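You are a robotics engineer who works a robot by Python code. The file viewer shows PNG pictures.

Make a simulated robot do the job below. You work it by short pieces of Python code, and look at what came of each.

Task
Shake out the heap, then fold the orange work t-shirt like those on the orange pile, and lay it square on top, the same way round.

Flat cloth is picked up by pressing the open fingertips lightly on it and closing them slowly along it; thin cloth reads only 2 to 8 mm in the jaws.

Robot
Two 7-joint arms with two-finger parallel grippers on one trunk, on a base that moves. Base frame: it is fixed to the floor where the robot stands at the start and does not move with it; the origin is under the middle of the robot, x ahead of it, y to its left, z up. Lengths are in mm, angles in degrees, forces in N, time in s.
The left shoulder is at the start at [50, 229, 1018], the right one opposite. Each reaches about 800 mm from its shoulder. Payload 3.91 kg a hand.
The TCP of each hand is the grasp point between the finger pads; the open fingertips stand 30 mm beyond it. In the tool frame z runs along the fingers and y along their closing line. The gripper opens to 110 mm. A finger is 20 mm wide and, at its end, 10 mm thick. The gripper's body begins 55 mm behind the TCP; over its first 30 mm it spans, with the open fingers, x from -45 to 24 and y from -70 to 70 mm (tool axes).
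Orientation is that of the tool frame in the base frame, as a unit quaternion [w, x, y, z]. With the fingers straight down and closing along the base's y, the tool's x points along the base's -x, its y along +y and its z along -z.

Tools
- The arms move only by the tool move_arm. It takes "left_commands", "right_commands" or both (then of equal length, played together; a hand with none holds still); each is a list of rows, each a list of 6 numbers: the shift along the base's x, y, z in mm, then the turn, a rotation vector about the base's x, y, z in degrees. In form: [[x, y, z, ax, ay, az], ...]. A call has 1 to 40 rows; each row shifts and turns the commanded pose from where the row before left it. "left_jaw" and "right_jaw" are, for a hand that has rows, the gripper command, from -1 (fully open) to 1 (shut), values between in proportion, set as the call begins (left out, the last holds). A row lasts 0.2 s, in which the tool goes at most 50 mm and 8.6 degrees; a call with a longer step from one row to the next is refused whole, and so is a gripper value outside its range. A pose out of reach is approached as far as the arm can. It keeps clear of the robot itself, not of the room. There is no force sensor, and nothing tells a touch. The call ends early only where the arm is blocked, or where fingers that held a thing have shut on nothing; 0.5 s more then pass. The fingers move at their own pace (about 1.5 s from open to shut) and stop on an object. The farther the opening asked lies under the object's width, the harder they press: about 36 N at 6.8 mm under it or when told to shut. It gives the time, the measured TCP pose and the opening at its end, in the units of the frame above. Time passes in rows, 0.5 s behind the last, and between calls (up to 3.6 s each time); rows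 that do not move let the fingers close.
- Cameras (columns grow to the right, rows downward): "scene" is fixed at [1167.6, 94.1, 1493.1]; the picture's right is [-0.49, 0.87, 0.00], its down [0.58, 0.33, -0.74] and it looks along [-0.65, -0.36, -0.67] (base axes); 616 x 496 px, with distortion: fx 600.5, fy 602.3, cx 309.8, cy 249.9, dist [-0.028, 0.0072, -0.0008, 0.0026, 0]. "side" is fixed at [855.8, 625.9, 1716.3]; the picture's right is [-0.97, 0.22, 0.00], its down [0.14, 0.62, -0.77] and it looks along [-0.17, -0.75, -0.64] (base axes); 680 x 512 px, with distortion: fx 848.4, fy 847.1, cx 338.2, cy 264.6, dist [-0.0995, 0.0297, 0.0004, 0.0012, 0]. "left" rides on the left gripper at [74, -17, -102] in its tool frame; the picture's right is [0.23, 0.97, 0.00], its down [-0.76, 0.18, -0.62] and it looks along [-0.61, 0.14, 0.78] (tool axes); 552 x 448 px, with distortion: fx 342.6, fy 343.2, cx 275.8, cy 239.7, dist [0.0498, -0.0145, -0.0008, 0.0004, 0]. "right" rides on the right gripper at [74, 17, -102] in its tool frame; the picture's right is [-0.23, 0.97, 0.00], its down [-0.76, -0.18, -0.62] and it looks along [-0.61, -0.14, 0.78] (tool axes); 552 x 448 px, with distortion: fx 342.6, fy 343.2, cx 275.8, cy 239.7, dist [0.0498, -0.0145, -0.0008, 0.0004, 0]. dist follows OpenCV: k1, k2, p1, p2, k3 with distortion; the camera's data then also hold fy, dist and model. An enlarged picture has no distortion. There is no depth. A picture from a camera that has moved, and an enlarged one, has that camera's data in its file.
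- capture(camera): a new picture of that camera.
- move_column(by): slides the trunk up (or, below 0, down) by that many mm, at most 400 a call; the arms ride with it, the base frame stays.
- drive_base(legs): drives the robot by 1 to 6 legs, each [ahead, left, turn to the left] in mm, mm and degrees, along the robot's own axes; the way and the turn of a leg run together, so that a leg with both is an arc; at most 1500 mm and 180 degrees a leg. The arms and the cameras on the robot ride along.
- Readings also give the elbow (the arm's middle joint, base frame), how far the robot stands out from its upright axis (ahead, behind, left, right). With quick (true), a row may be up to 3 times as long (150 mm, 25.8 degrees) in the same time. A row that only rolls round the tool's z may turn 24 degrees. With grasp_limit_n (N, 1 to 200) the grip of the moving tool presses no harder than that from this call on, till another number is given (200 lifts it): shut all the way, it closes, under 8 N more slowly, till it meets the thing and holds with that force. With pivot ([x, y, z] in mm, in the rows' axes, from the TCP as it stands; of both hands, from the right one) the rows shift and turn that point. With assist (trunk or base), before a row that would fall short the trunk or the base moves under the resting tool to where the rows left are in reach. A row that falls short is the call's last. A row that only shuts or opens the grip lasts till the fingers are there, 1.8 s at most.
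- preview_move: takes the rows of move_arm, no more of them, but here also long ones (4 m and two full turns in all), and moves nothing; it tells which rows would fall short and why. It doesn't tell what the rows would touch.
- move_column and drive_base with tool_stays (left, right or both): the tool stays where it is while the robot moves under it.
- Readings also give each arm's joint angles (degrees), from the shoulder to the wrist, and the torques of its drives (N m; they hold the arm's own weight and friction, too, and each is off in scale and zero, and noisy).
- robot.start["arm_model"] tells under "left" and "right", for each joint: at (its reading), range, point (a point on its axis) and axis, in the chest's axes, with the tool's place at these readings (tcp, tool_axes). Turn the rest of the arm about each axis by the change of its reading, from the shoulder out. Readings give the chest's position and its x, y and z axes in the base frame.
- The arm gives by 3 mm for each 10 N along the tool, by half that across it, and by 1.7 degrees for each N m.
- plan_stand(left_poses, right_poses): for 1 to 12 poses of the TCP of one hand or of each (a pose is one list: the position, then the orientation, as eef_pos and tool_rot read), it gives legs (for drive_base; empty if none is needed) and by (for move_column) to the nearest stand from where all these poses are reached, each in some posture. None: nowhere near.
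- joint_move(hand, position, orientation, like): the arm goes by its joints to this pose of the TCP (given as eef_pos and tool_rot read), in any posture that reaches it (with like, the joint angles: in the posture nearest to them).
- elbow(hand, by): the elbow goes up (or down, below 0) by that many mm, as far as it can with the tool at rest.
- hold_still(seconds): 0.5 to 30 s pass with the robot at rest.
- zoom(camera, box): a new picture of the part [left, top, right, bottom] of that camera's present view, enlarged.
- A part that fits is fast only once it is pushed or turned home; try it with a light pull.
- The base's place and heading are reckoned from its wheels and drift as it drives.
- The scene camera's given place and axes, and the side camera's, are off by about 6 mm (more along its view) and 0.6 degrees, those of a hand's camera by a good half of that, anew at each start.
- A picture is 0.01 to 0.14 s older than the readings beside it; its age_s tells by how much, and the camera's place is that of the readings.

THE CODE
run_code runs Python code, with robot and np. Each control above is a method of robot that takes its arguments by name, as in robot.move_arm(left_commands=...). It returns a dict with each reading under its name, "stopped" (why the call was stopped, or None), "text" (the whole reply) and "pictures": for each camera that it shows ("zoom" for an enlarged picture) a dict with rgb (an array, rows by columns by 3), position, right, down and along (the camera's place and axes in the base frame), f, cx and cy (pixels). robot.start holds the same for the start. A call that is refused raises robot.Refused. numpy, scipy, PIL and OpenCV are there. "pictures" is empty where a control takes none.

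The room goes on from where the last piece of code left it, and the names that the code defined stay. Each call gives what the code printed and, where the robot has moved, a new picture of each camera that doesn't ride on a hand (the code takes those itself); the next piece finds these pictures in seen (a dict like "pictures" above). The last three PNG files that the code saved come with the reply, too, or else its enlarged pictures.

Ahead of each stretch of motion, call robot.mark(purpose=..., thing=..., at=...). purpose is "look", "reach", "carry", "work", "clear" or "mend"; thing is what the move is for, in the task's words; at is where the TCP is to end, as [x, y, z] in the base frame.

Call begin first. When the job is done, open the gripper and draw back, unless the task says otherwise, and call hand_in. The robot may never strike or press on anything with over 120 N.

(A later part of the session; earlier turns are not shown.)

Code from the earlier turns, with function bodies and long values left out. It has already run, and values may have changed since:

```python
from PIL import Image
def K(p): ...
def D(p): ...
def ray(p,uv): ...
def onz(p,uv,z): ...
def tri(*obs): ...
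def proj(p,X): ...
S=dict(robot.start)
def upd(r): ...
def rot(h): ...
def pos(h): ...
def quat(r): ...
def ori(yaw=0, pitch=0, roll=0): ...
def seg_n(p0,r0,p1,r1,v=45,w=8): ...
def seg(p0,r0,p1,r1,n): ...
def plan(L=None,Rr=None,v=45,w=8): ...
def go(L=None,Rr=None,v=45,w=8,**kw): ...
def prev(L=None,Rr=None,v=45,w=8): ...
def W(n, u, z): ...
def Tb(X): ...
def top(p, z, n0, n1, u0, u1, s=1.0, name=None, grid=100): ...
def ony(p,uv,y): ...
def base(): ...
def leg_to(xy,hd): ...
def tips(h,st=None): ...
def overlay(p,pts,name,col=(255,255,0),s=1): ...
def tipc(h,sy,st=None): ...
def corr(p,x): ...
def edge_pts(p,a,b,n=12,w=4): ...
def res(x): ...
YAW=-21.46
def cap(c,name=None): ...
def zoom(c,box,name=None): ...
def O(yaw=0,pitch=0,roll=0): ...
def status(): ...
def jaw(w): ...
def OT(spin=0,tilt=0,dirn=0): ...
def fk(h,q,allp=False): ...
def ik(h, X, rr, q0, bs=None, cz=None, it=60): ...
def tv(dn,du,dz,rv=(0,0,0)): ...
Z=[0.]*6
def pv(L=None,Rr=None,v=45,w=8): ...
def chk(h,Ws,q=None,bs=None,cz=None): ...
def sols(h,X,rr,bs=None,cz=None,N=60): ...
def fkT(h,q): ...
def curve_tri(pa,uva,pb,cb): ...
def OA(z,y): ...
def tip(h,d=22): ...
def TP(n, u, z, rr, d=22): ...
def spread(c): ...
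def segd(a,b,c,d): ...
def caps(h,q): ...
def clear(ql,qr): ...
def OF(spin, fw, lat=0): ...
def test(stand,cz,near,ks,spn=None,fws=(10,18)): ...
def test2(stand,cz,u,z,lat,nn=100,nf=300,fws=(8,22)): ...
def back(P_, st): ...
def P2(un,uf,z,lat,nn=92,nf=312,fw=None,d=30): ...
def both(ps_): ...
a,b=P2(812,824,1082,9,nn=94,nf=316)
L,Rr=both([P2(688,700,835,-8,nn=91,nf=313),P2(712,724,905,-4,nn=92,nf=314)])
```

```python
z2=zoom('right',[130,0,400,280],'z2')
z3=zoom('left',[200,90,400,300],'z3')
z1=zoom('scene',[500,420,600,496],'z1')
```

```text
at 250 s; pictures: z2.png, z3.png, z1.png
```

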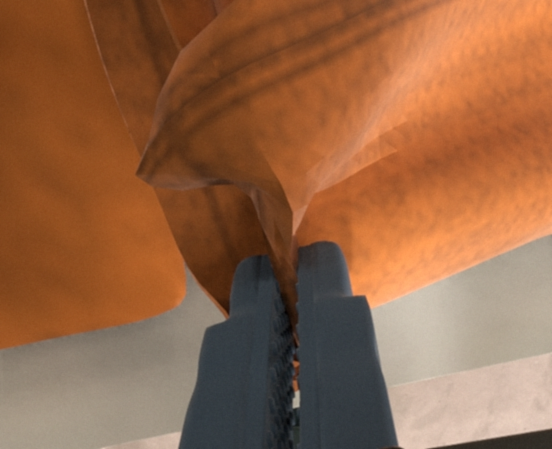

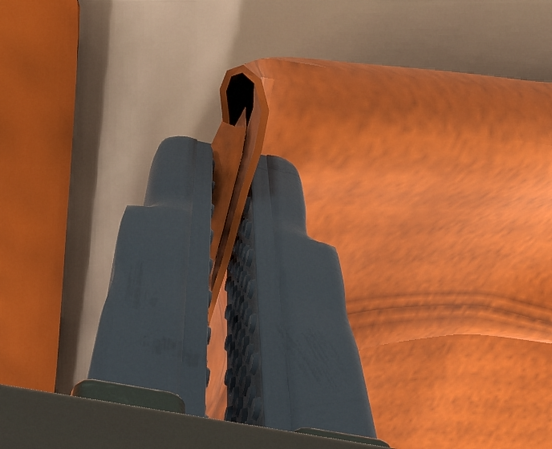

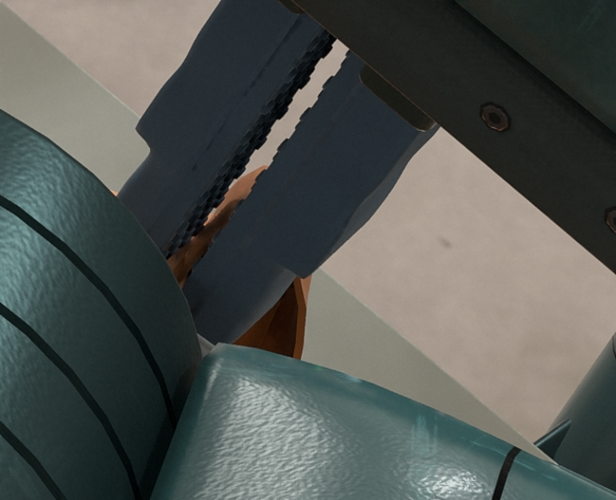

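```python
L,Rr=both([P2(800,812,1075,9,nn=93,nf=316)])
go(L,Rr,v=30)
status()
print([tip(h,30).round(1) for h in('left','right')],S['left_grip_width'],S['right_grip_width'])
pl=cap('left','l'); pr=cap('right','r')
ps=cap('scene'); pd=cap('side')
top(ps,805,-50,450,100,760,1.5,'ts',grid=50)
```

```text
left nuz [309.3, 807.3, 1103.5] z [0.23, 0.15, -0.96] y [0.0, -0.99, -0.16] grip 5.5 q [113.9, -0.1, -96.2, 49.6, -83.7, 103.0, 61.5] elb [129.0, 1038.0, 1223.0]
right nuz [86.4, 795.9, 1103.4] z [0.23, 0.16, -0.96] y [0.0, -0.99, -0.16] grip 4.2 q [104.4, 27.7, -68.0, 114.5, -76.5, 97.8, 76.5] elb [-31.0, 496.0, 1177.0]
base nu [-253.9  927.6] yaw -15.1 chest z 1099.2 t 252.3 out [640.0, 300.0, 300.0, 420.0]
[array([ 316.1,  811.9, 1074.6]), array([  93.4,  800.6, 1074.6])] 5.5 4.2
at 253 s; pictures: scene, side, l.png, r.png, ts.png
```

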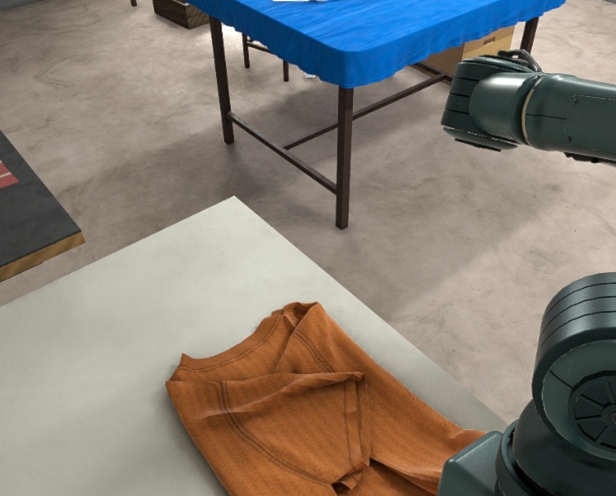

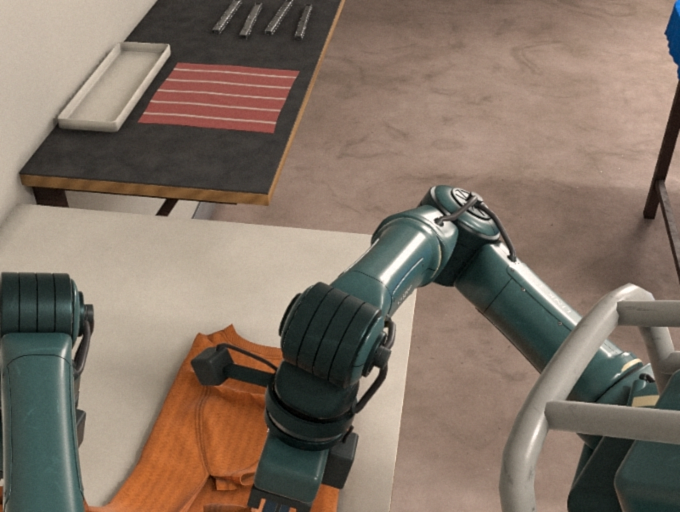

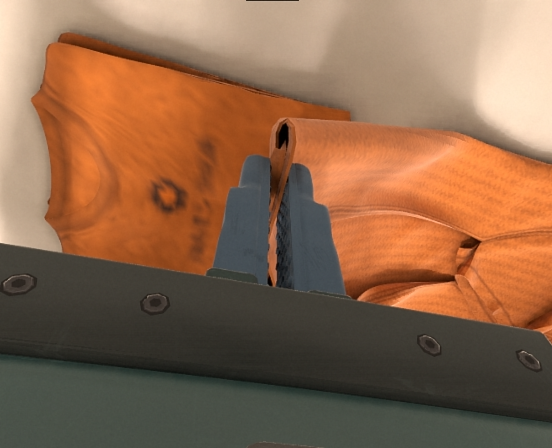

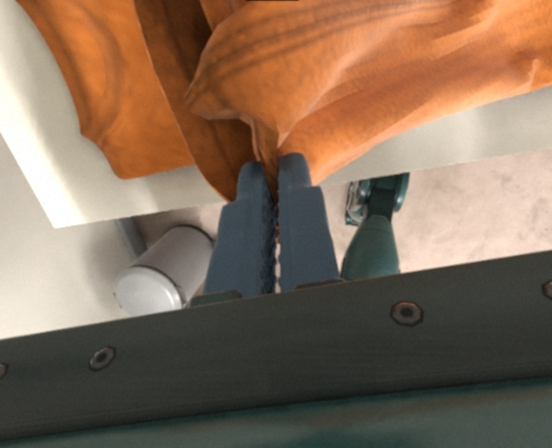

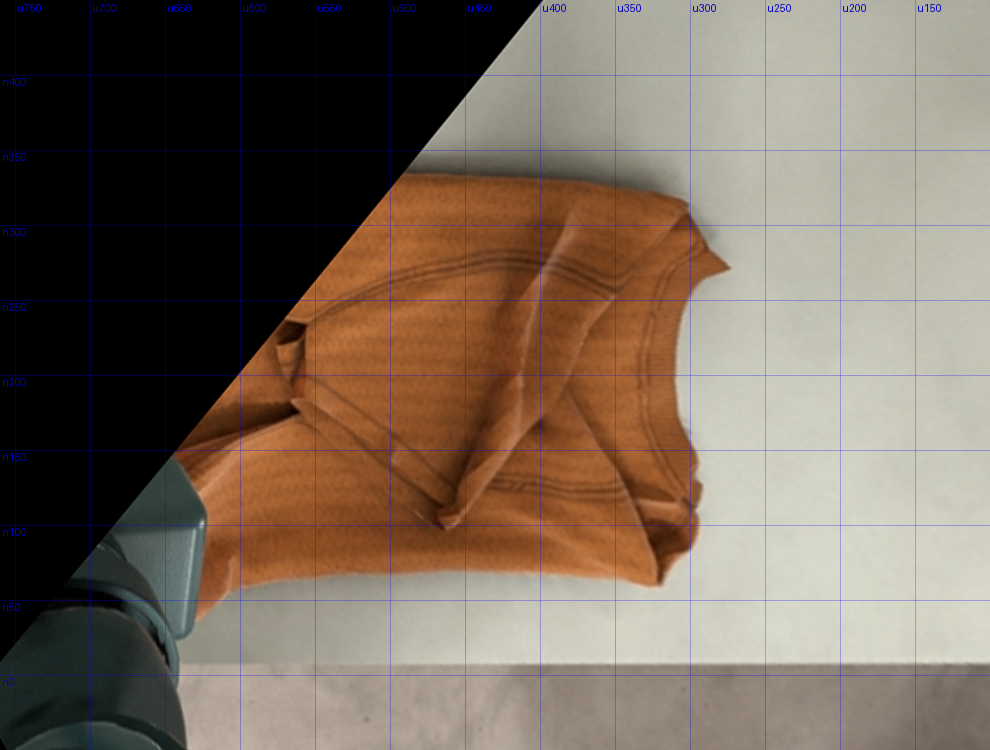

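```python
PL_pile,PR_pile=pl,pr
a=top(pl,833,0,420,680,1160,1.5,None,grid=50); b=top(pr,833,0,420,680,1160,1.5,None,grid=50)
im=Image.new('RGB',(a.width*2,a.height));im.paste(a,(0,0));im.paste(b,(a.width,0));im.save('tp.png')
for st,un,uf,z,lat in [(490,625,637,1075,9),(480,625,637,1075,9),(490,500,500,950,14),(490,360,350,830,14),(490,335,325,803,12),(490,335,325,803,16),(480,335,325,803,14),(470,335,325,803,14)]:
    print(st,un,z,lat,test2((-254,st,-15),1100,un,z,lat,92,312,(13,13)),test2((-254,st,-15),1100,uf,z,lat,92,312,(13,13)),test2((-254,st,-15),1100,uf,z,lat,92,300,(5,5)))
```

```text
490 625 1075 9 (True, 34) (True, 33) (True, 32)
480 625 1075 9 (True, 33) (True, 32) (False, 34)
490 500 950 14 (True, 54) (True, 54) (True, 47)
490 360 830 14 (True, 54) (True, 54) (True, 47)
490 335 803 12 (True, 54) (True, 54) (True, 47)
490 335 803 16 (True, 51) (True, 47) (False, 44)
480 335 803 14 (True, 54) (True, 54) (True, 47)
470 335 803 14 (True, 54) (True, 54) (True, 47)
at 253 s; pictures: tp.png
```

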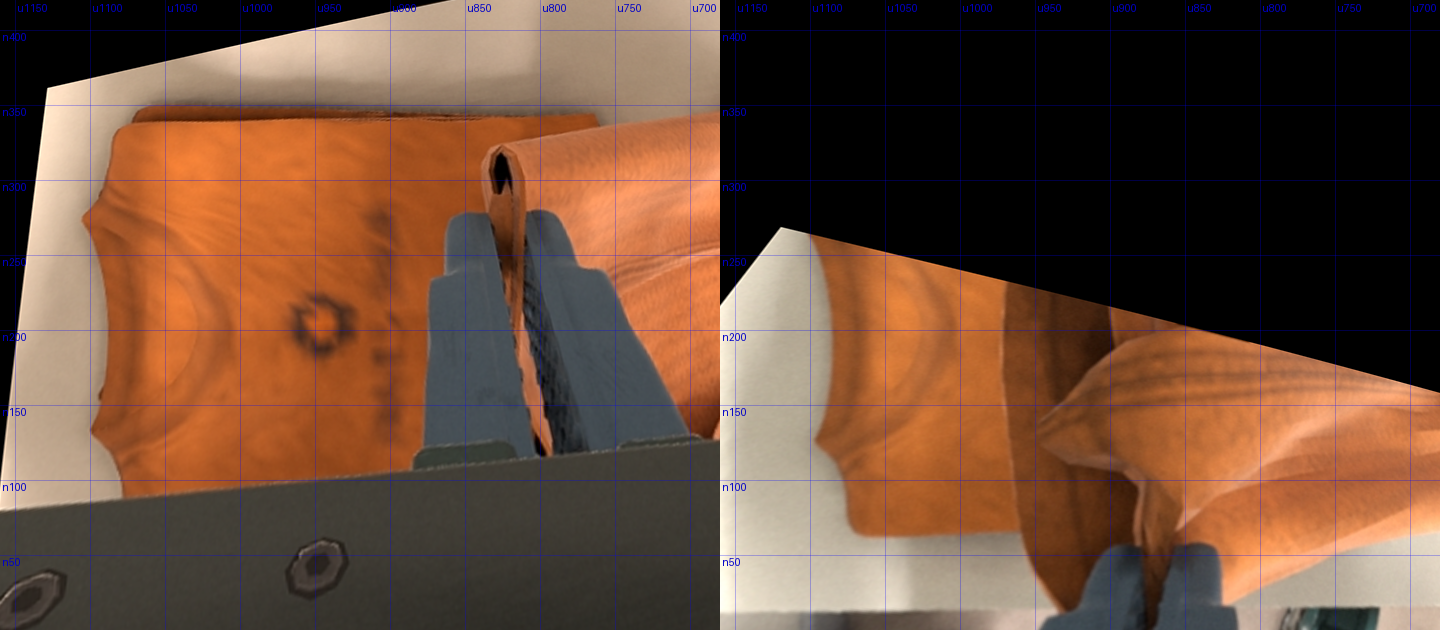

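```python
robot.mark(purpose='work',thing='orange t-shirt: fold the hem up to the shoulders',at=W(316,638,1103).round().tolist())
r=upd(robot.drive_base(legs=[leg_to(W(-254,753,0),YAW-15)]))
status(); print(r['text'][:300])
pl=cap('left','l'); pr=cap('right','r')
```

```text
left nuz [307.6, 627.1, 1103.4] z [0.23, 0.15, -0.96] y [0.0, -0.99, -0.16] grip 5.5 q [113.9, -0.1, -96.2, 49.6, -83.7, 103.0, 61.5] elb [127.0, 858.0, 1223.0]
right nuz [84.6, 615.1, 1103.2] z [0.23, 0.16, -0.96] y [0.0, -0.99, -0.16] grip 4.2 q [104.4, 27.8, -68.0, 114.5, -76.5, 97.8, 76.5] elb [-33.0, 315.0, 1177.0]
base nu [-250.2  748.7] yaw -15.1 chest z 1099.2 t 255.1 out [640.0, 300.0, 300.0, 420.0]
time: 255.1
left_eef_pos: [964.5, -22.3, 1103.4]
left_tool_rot: [-0.056, 0.972, -0.191, 0.127]
left_grip_width: 5.5
left_joint angles: [113.9, -0.1, -96.2, 49.6, -83.7, 103.0, 61.5]
left_joint torques: [17.05, 1.28, 6.28, -3.32, -0.22, 0.24, -0.2]
left_elbow: [880.9, 259.0, 1223.1]
right_eef_pos: [7
at 256 s; pictures: scene, side, l.png, r.png
```

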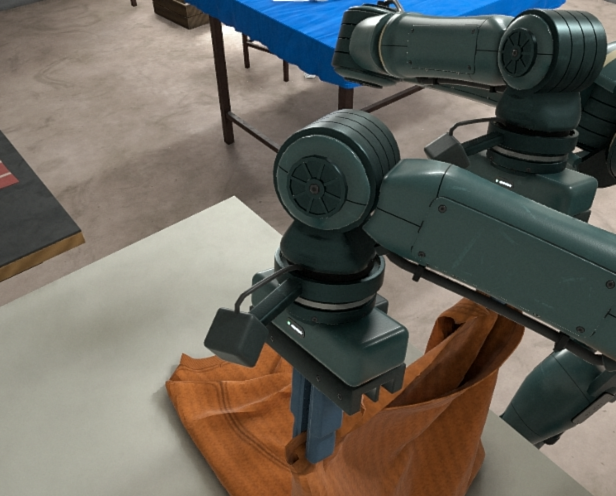

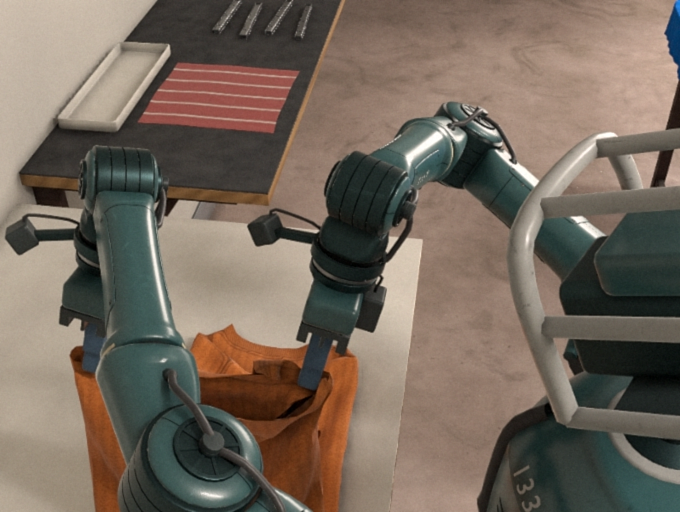

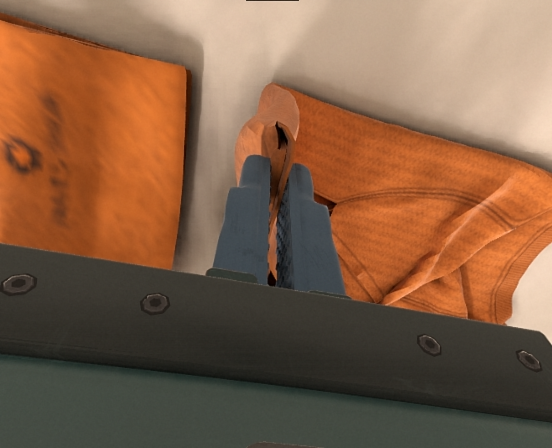

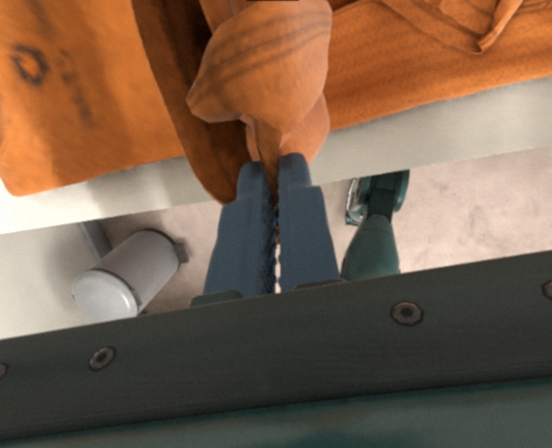

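```python
z1=zoom('side',[200,320,400,470],'z1')
r=upd(robot.drive_base(legs=[leg_to(W(-255,487,0),YAW-15)],tool_stays='both'))
status(); print(r['stopped'])
print([tip(h,30).round(1) for h in('left','right')],S['left_grip_width'],S['right_grip_width'])
pl=cap('left','l'); pr=cap('right','r')
```

```text
left nuz [307.4, 619.0, 1103.3] z [0.23, 0.16, -0.96] y [-0.0, -0.99, -0.16] grip 5.5 q [118.1, 45.7, -96.2, 89.3, -86.9, 104.9, 55.1] elb [105.0, 832.0, 1206.0]
right nuz [84.5, 608.3, 1102.8] z [0.23, 0.16, -0.96] y [0.0, -0.99, -0.16] grip 4.2 q [113.8, -18.3, -74.1, 80.2, -81.8, 91.4, 87.9] elb [13.0, 287.0, 1220.0]
base nu [-258.4  480.9] yaw -15.5 chest z 1099.4 t 261.5 out [580.0, 300.0, 500.0, 300.0]
None
[array([ 314.2,  623.6, 1074.5]), array([  91.4,  613. , 1074. ])] 5.5 4.2
at 262 s; pictures: scene, side, z1.png, l.png, r.png
```

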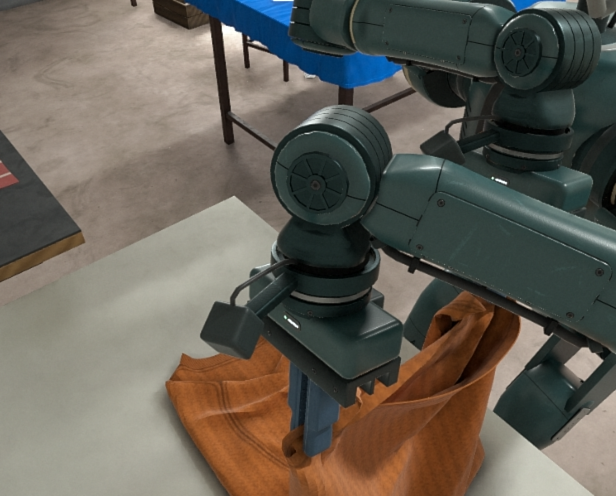

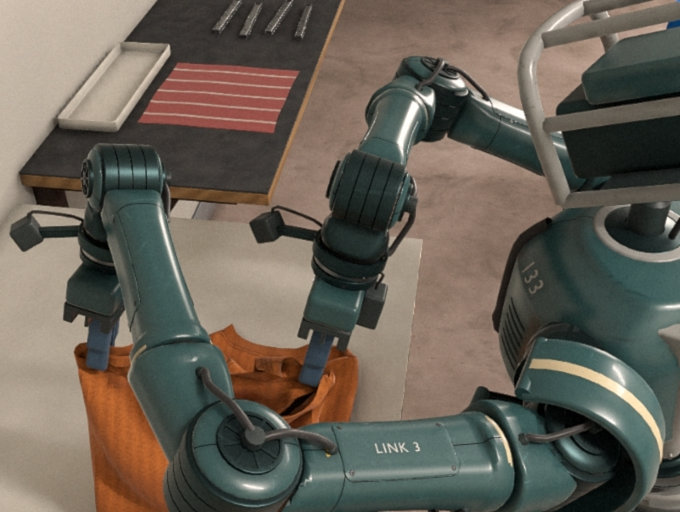

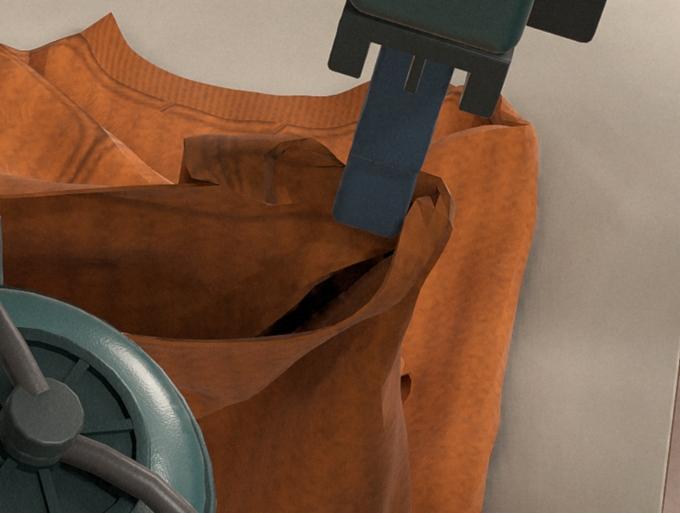

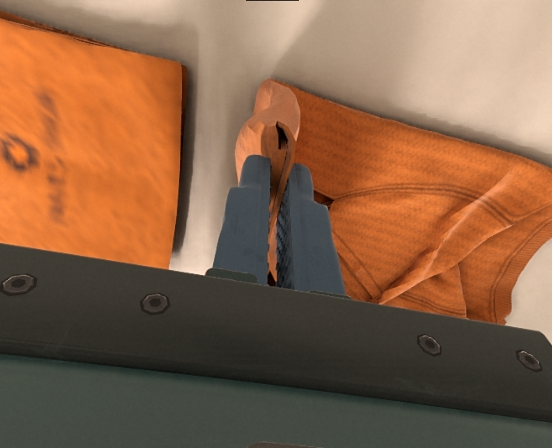

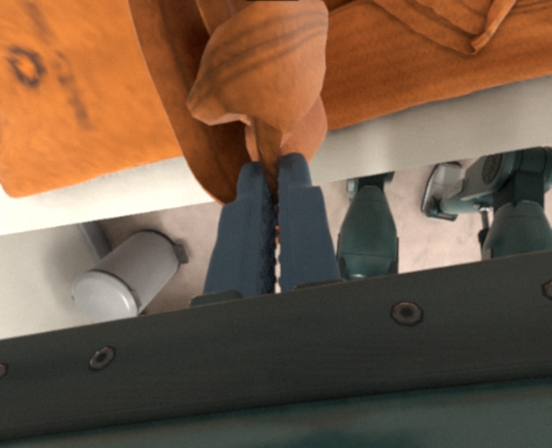

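```python
a=top(pl,808,30,420,250,820,1.5,None,grid=50); b=top(pr,808,-10,380,250,820,1.5,None,grid=50)
im=Image.new('RGB',(a.width,a.height*2));im.paste(a,(0,0));im.paste(b,(0,a.height));im.save('tp.png')
for nm,p,uv,z in [('pile far',pl,(182,66),830),('fold far',pl,(272,80),810),('collar',pl,(503,321),806),('edge',pr,(50,227),797),('edge',pr,(520,149),797),('pile near',pr,(10,196),830)]:
    print(nm,Tb(onz(p,uv,z)).round(1))
```

```text
pile far [344.7 757.5 830. ]
fold far [352.8 665.3 810. ]
collar [133.2 298.6 806. ]
edge [5.000e-01 1.073e+03 7.970e+02]
edge [  7.2 422.  797. ]
pile near [  64.9 1071.3  830. ]
at 262 s; pictures: tp.png
```

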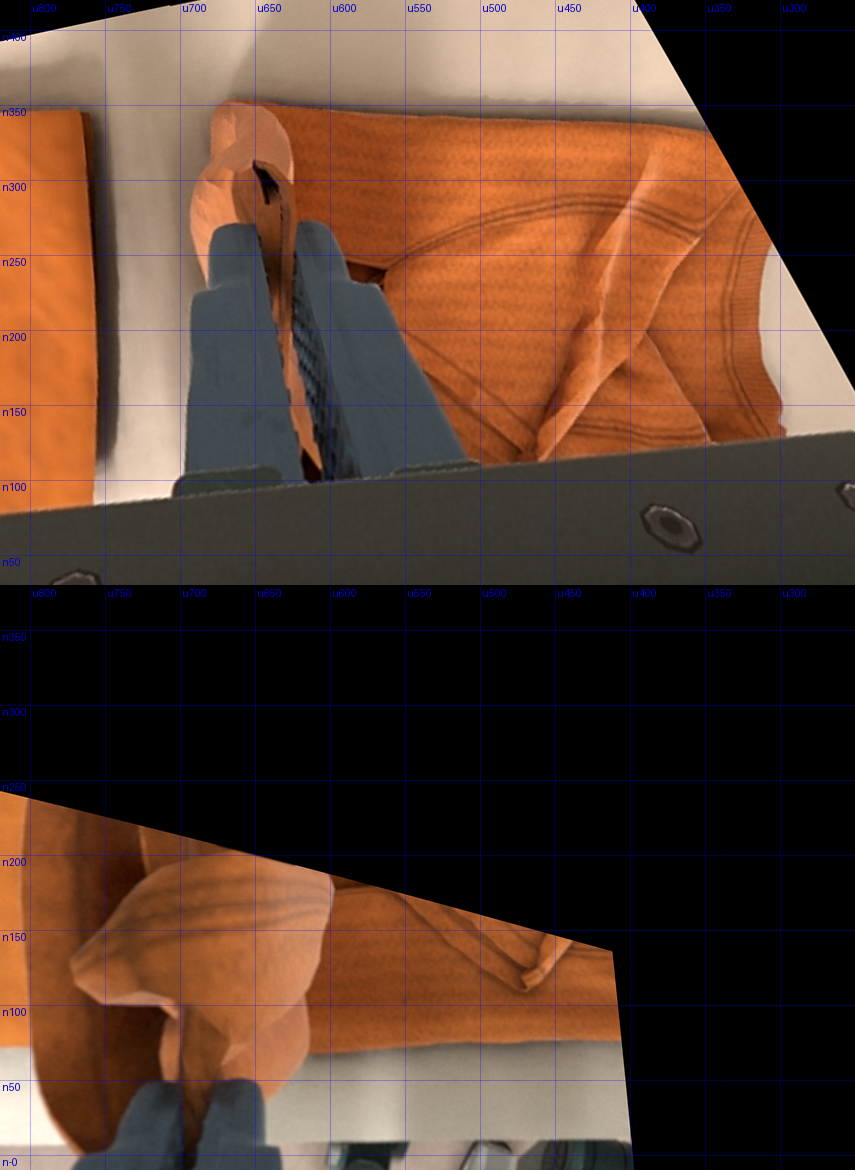

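```python
a,b=P2(360,358,835,15,nn=88,nf=312)
robot.mark(purpose='work',thing='orange t-shirt: fold the hem up to the shoulders',at=a[0].round().tolist())
L,Rr=both([P2(585,590,1055,12,nn=88,nf=315),P2(470,470,930,15,nn=86,nf=315)])
print(robot.preview_move(**plan(L,Rr,v=28))['text'][:300])
go(L,Rr,v=28)
print([tip(h,30).round(1) for h in('left','right')],S['left_grip_width'],S['right_grip_width'])
pl=cap('left','l'); pr=cap('right','r')
a=top(pl,812,30,420,250,820,1.5,None,grid=50); b=top(pr,812,-10,250,250,820,1.5,None,grid=50)
im=Image.new('RGB',(a.width,a.height+b.height));im.paste(a,(0,0));im.paste(b,(0,a.height));im.save('tp.png')
```

```text
every row is in reach
[array([314.9, 470.3, 929.6]), array([ 85.1, 470.3, 929.8])] 5.5 4.2
at 265 s; pictures: scene, side, l.png, r.png, tp.png
```

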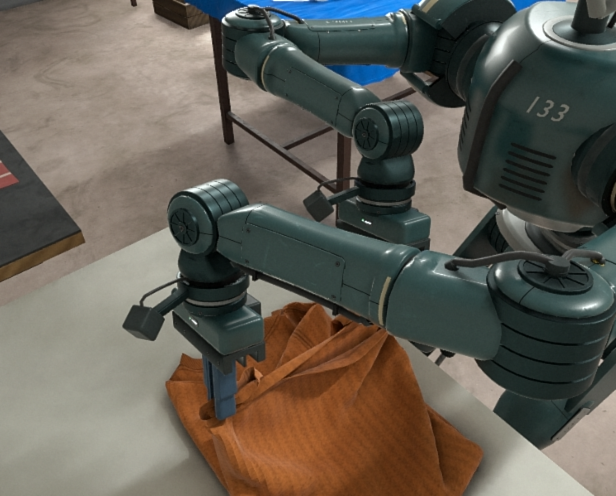

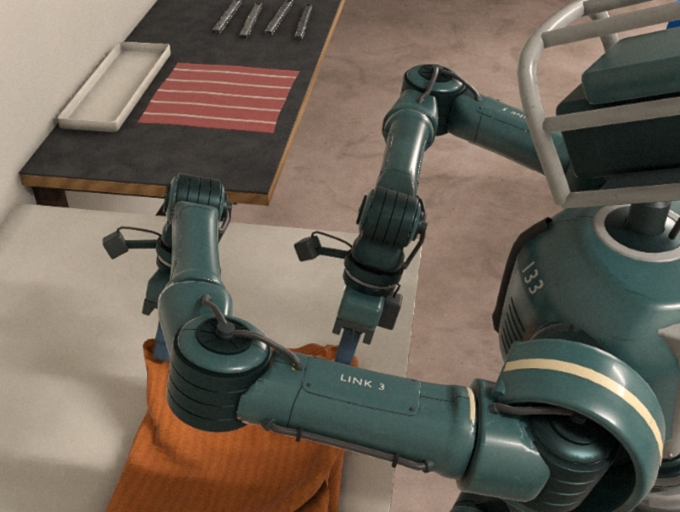

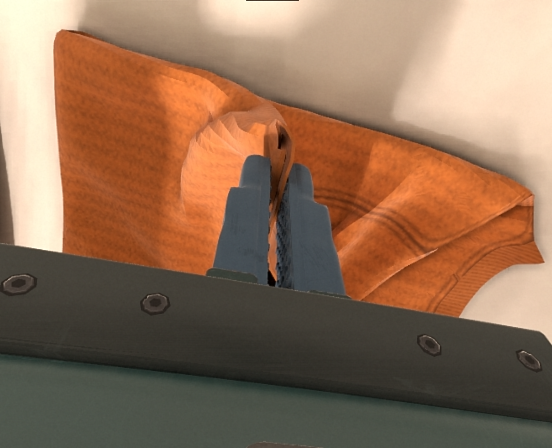

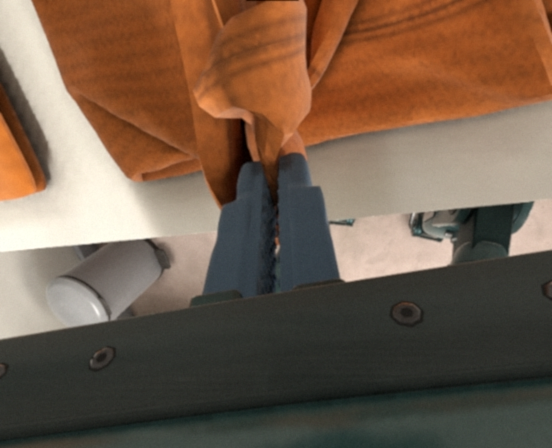

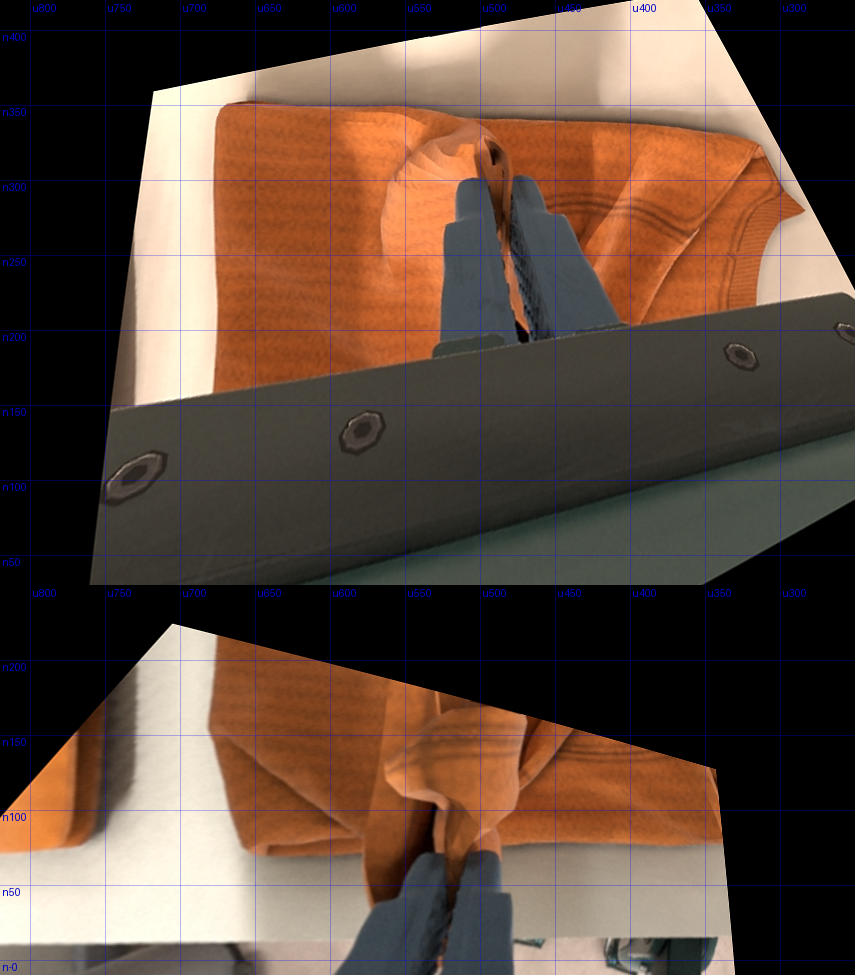

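```python
z1=zoom('scene',[280,290,520,496],'z1')
z2=zoom('side',[200,400,380,512],'z2')
z3=zoom('right',[0,0,300,250],'z3')
```

```text
at 265 s; pictures: z1.png, z2.png, z3.png
```

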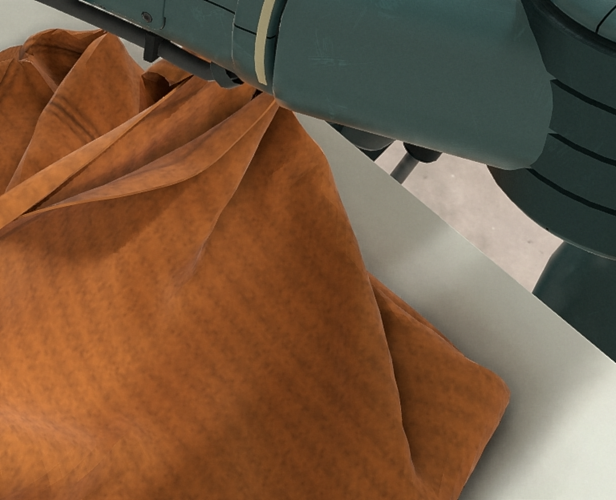

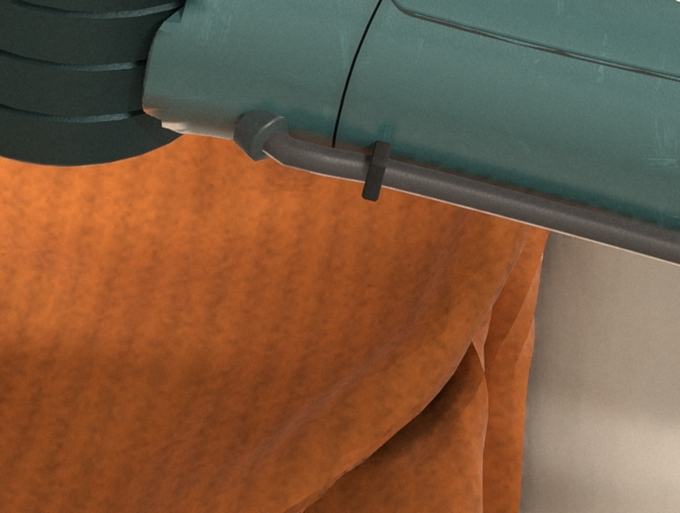

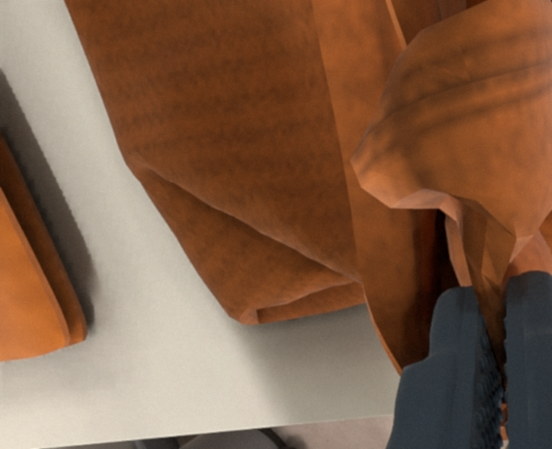

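```python
L,Rr=both([P2(445,450,955,15,nn=85,nf=315),P2(412,422,955,15,nn=84,nf=315)])
go(L,Rr,v=18)
def look(z=812,name='tp',u0=230,u1=800):
    global pl,pr
    print([tip(h,30).round(1) for h in('left','right')],S['left_grip_width'],S['right_grip_width'])
    pl=cap('left','l'); pr=cap('right','r')
    a=top(pl,z,130,400,u0,u1,1.7,None,grid=50); b=top(pr,z,0,250,u0,u1,1.7,None,grid=50)
    im=Image.new('RGB',(a.width,a.height+b.height));im.paste(a,(0,0));im.paste(b,(0,a.height));im.save(name+'.png')
look()
```

```text
[array([315. , 422. , 955.5]), array([ 84.6, 411.4, 955.5])] 5.5 4.2
at 267 s; pictures: scene, side, l.png, r.png, tp.png
```

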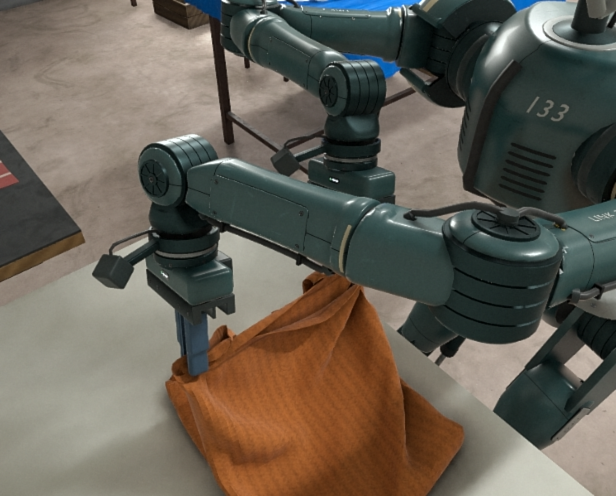

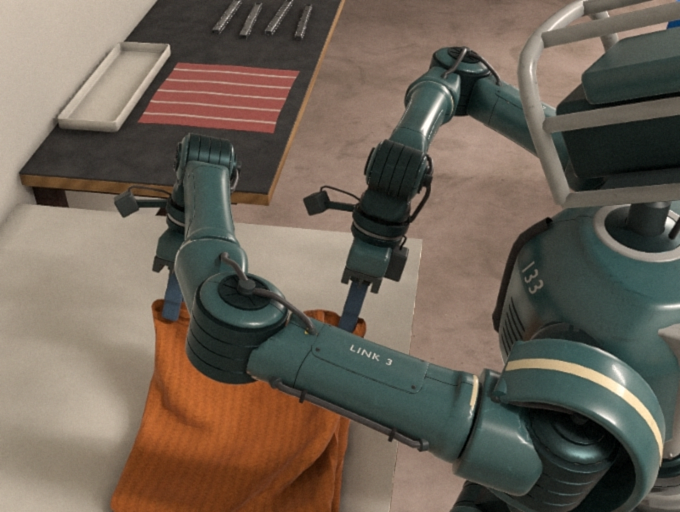

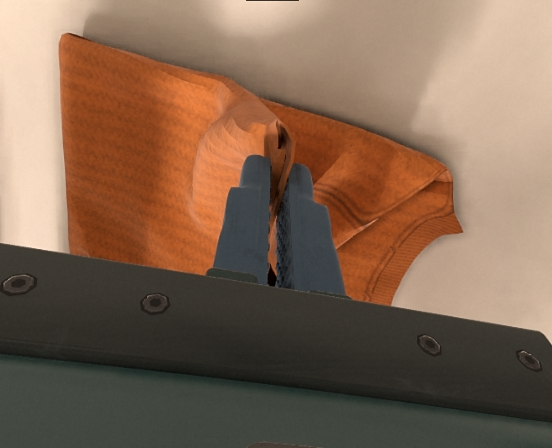

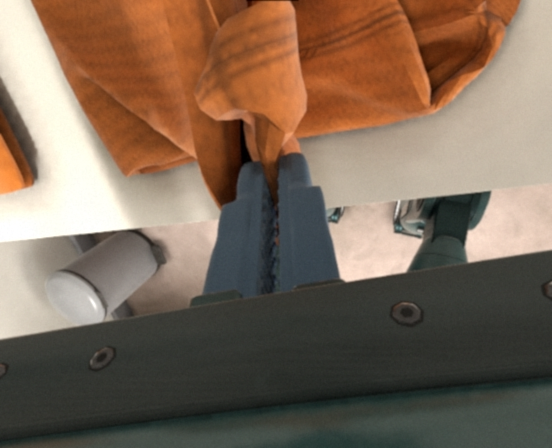

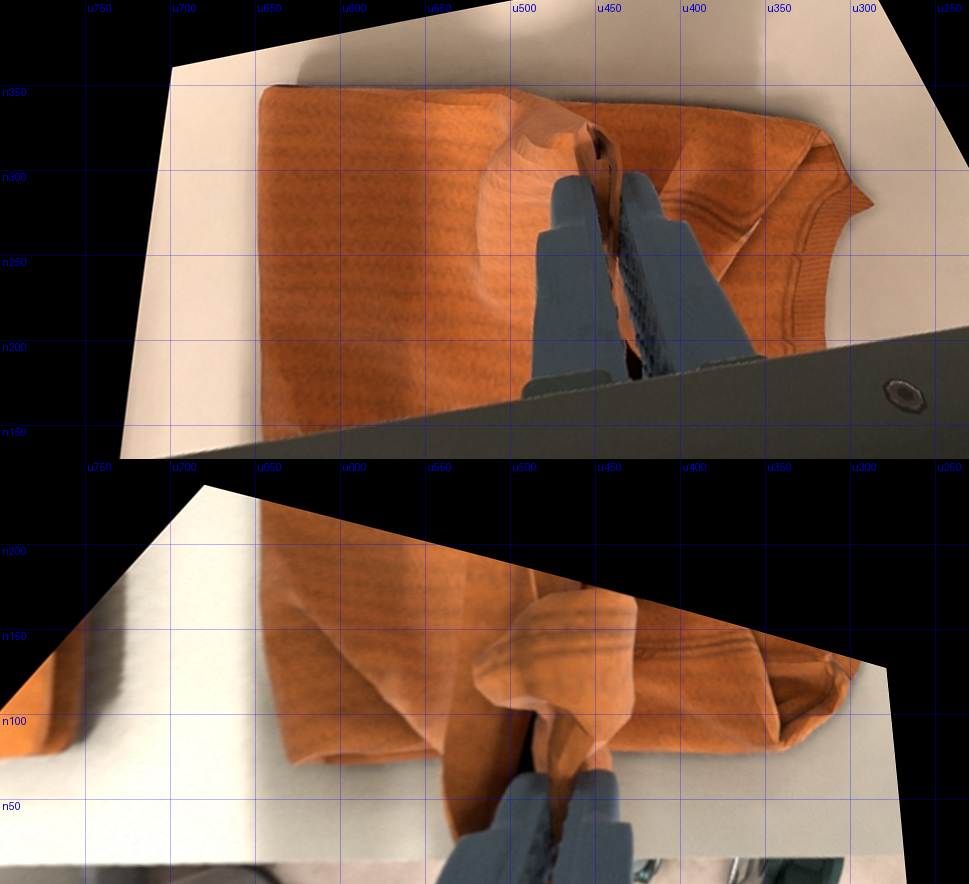

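```python
L,Rr=both([P2(368,368,838,16,nn=86,nf=313)])
print(robot.preview_move(**plan(L,Rr,v=20))['text'][:100])
go(L,Rr,v=20)
look(815)
```

```text
every row is in reach
[array([312.9, 368. , 838.1]), array([ 86.2, 368.4, 837.9])] 5.5 4.4
at 269 s; pictures: scene, side, l.png, r.png, tp.png
```

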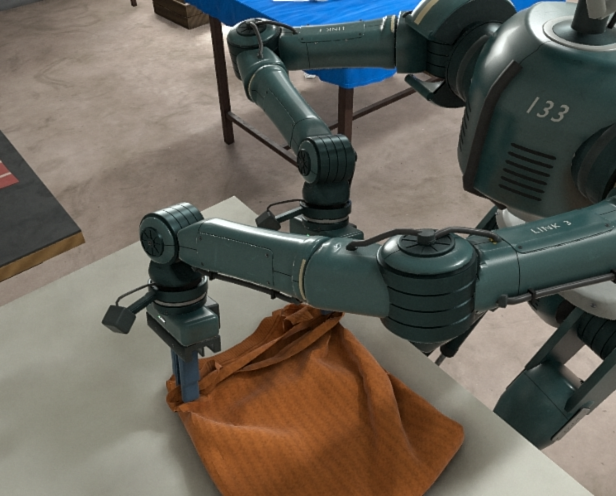

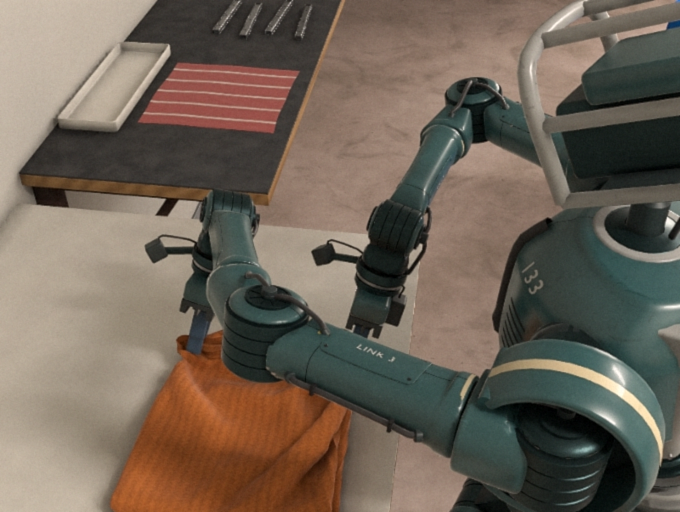

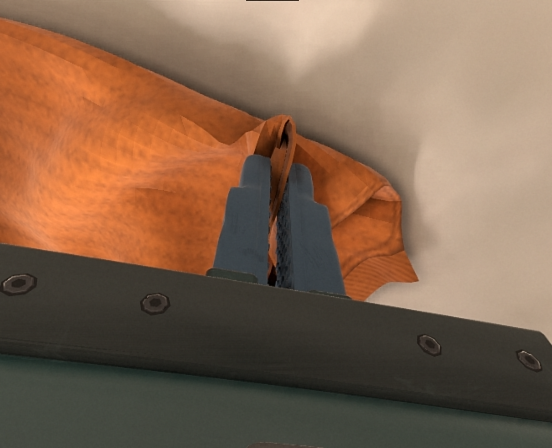

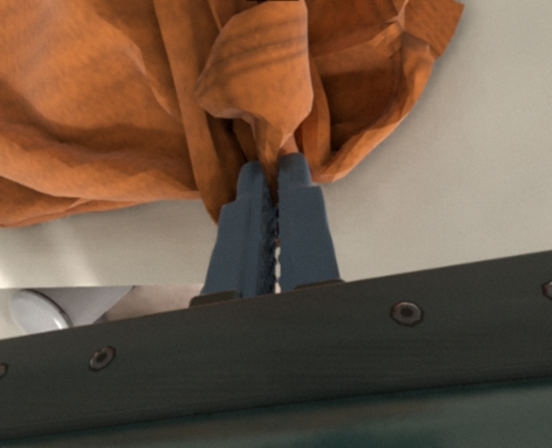

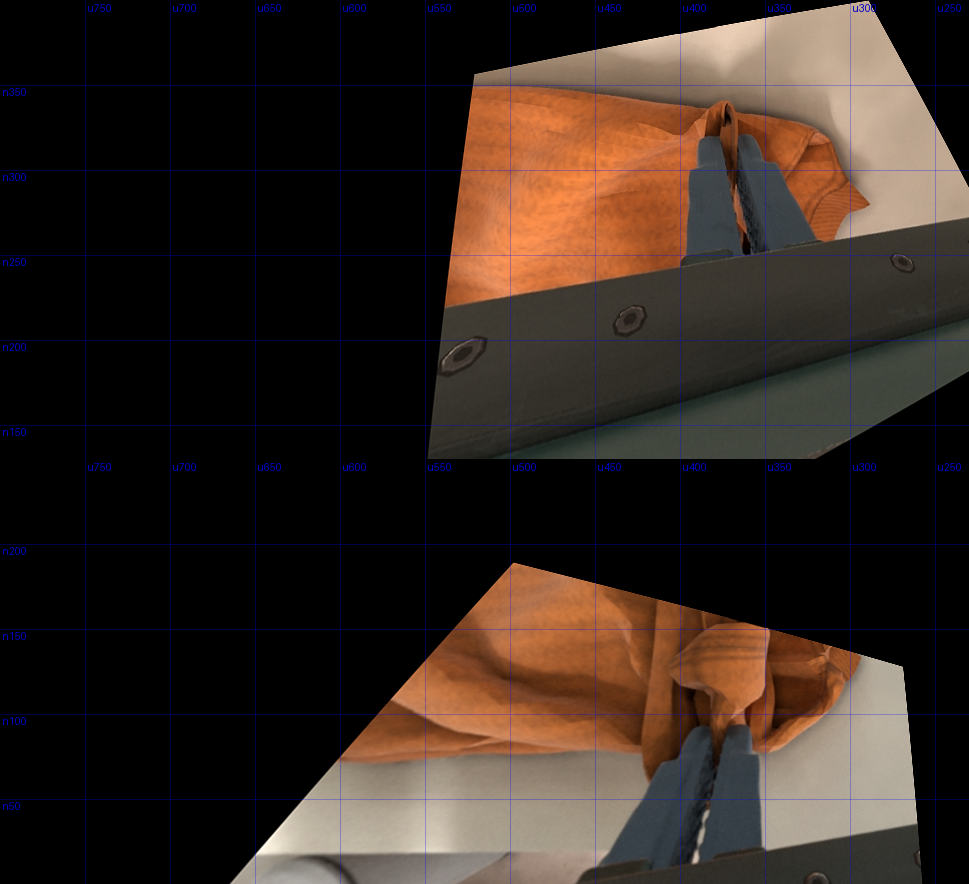

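```python
z1=zoom('scene',[150,290,400,496],'z1')
z2=zoom('side',[200,370,380,512],'z2')
z3=zoom('scene',[270,290,490,496],'z3')
```

```text
at 269 s; pictures: z1.png, z2.png, z3.png
```

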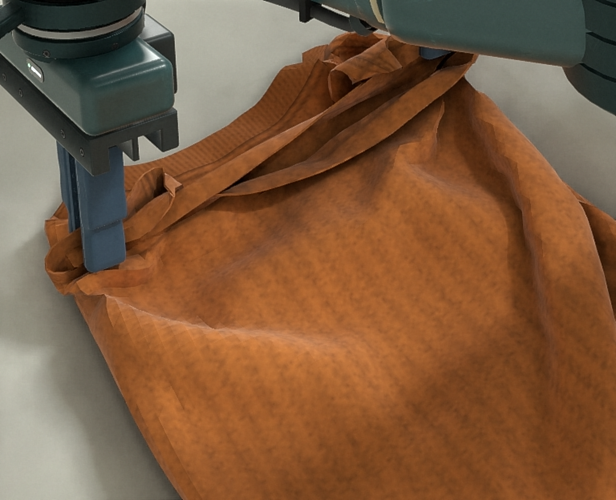

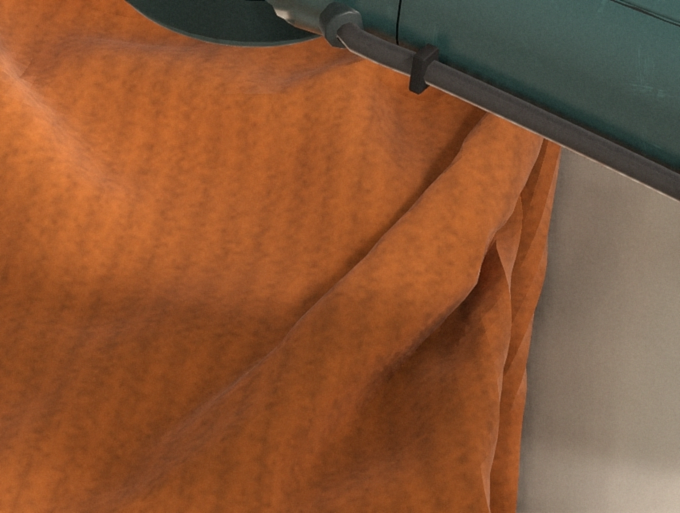

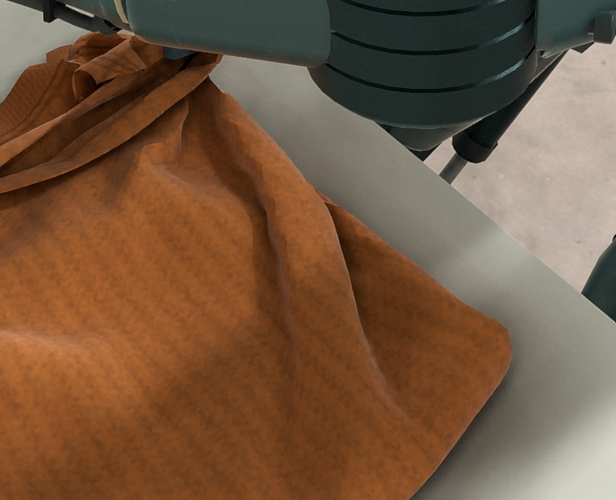

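```python
L,Rr=both([P2(354,358,834,18,nn=72,nf=314)])
print(robot.preview_move(**plan(L,Rr,v=8))['text'][:100])
go(L,Rr,v=8)
look(815)
z3=zoom('scene',[160,280,490,496],'z3')
```

```text
every row is in reach
[array([313.3, 357.9, 833.4]), array([ 71.8, 353.7, 833.7])] 5.5 4.4
at 270 s; pictures: scene, side, r.png, tp.png, z3.png
```

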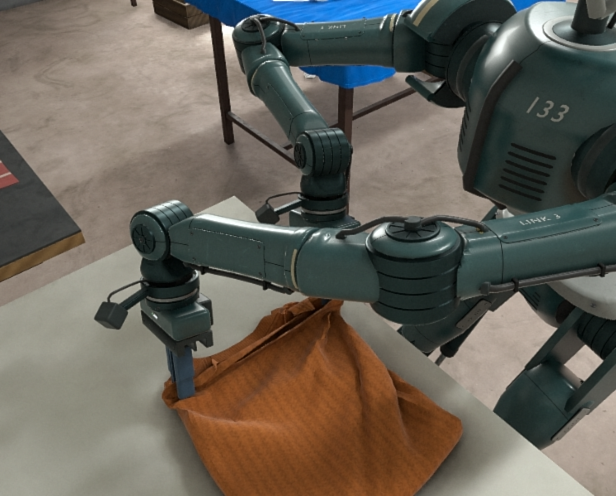

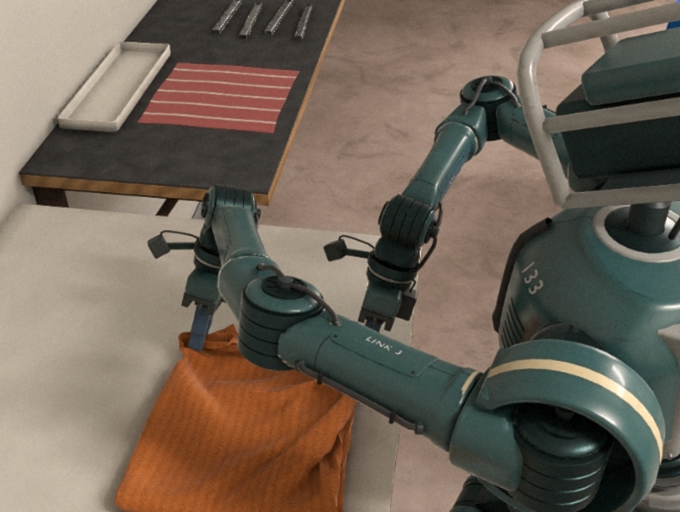

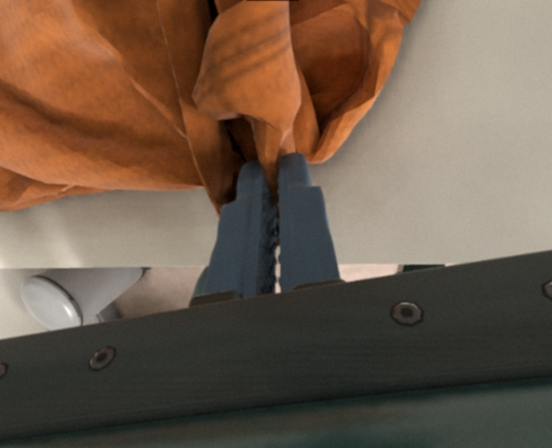

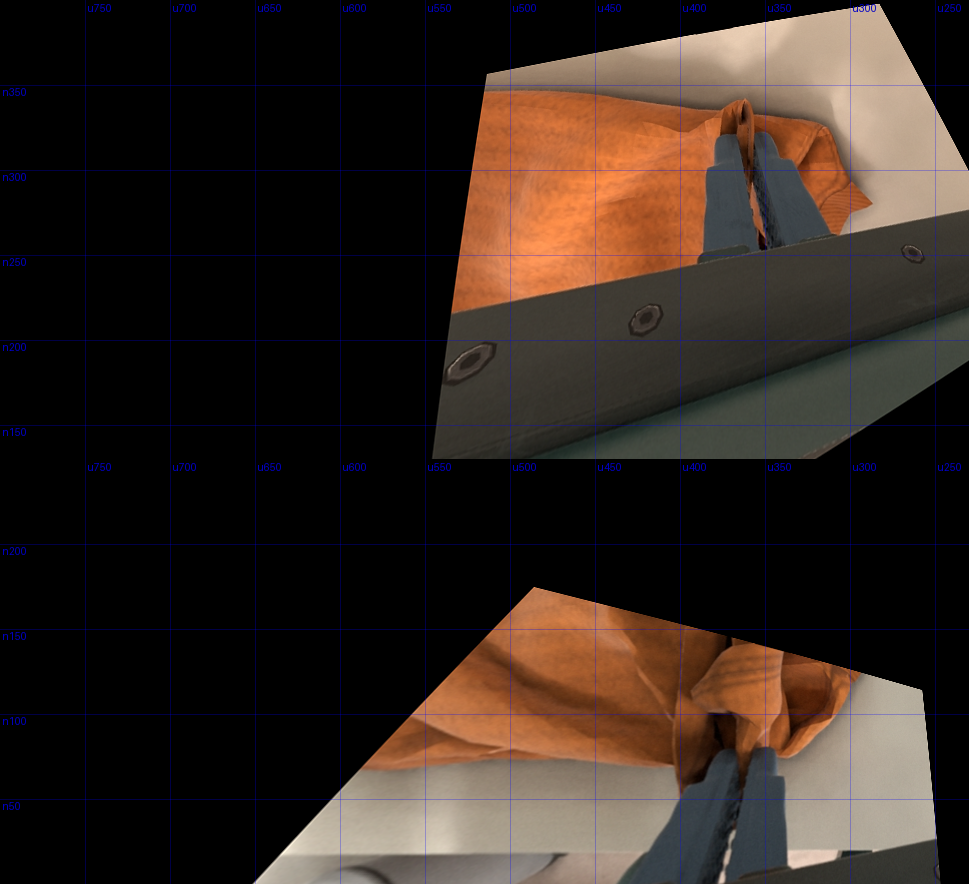

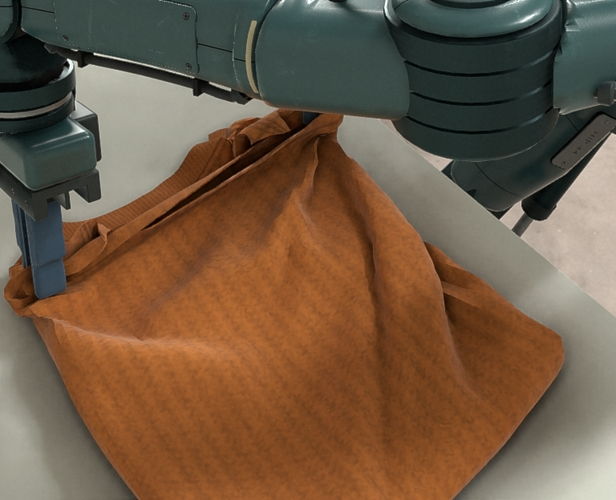

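```python
a,b=P2(330,325,880,14,nn=95,nf=300)
robot.mark(purpose='clear',thing='orange t-shirt hem',at=a[0].round().tolist())
L,Rr=both([P2(352,356,831,18,nn=72,nf=314),P2(349,353,829,18,nn=72,nf=314),P2(314,316,827,17,nn=72,nf=312),P2(318,316,875,14,nn=88,nf=305)])
c=plan(L,Rr,v=[2,2,9,22])
print(robot.preview_move(**c)['text'][:200])
r=upd(robot.move_arm(**c,left_jaw=jaw(22),right_jaw=jaw(22)))
look(815)
z3=zoom('scene',[140,280,490,496],'z3')
```

```text
every row is in reach
[array([306.2, 315.6, 874.9]), array([ 87.9, 318.1, 874.9])] 22.4 22.2
at 273 s; pictures: scene, side, r.png, tp.png, z3.png
```

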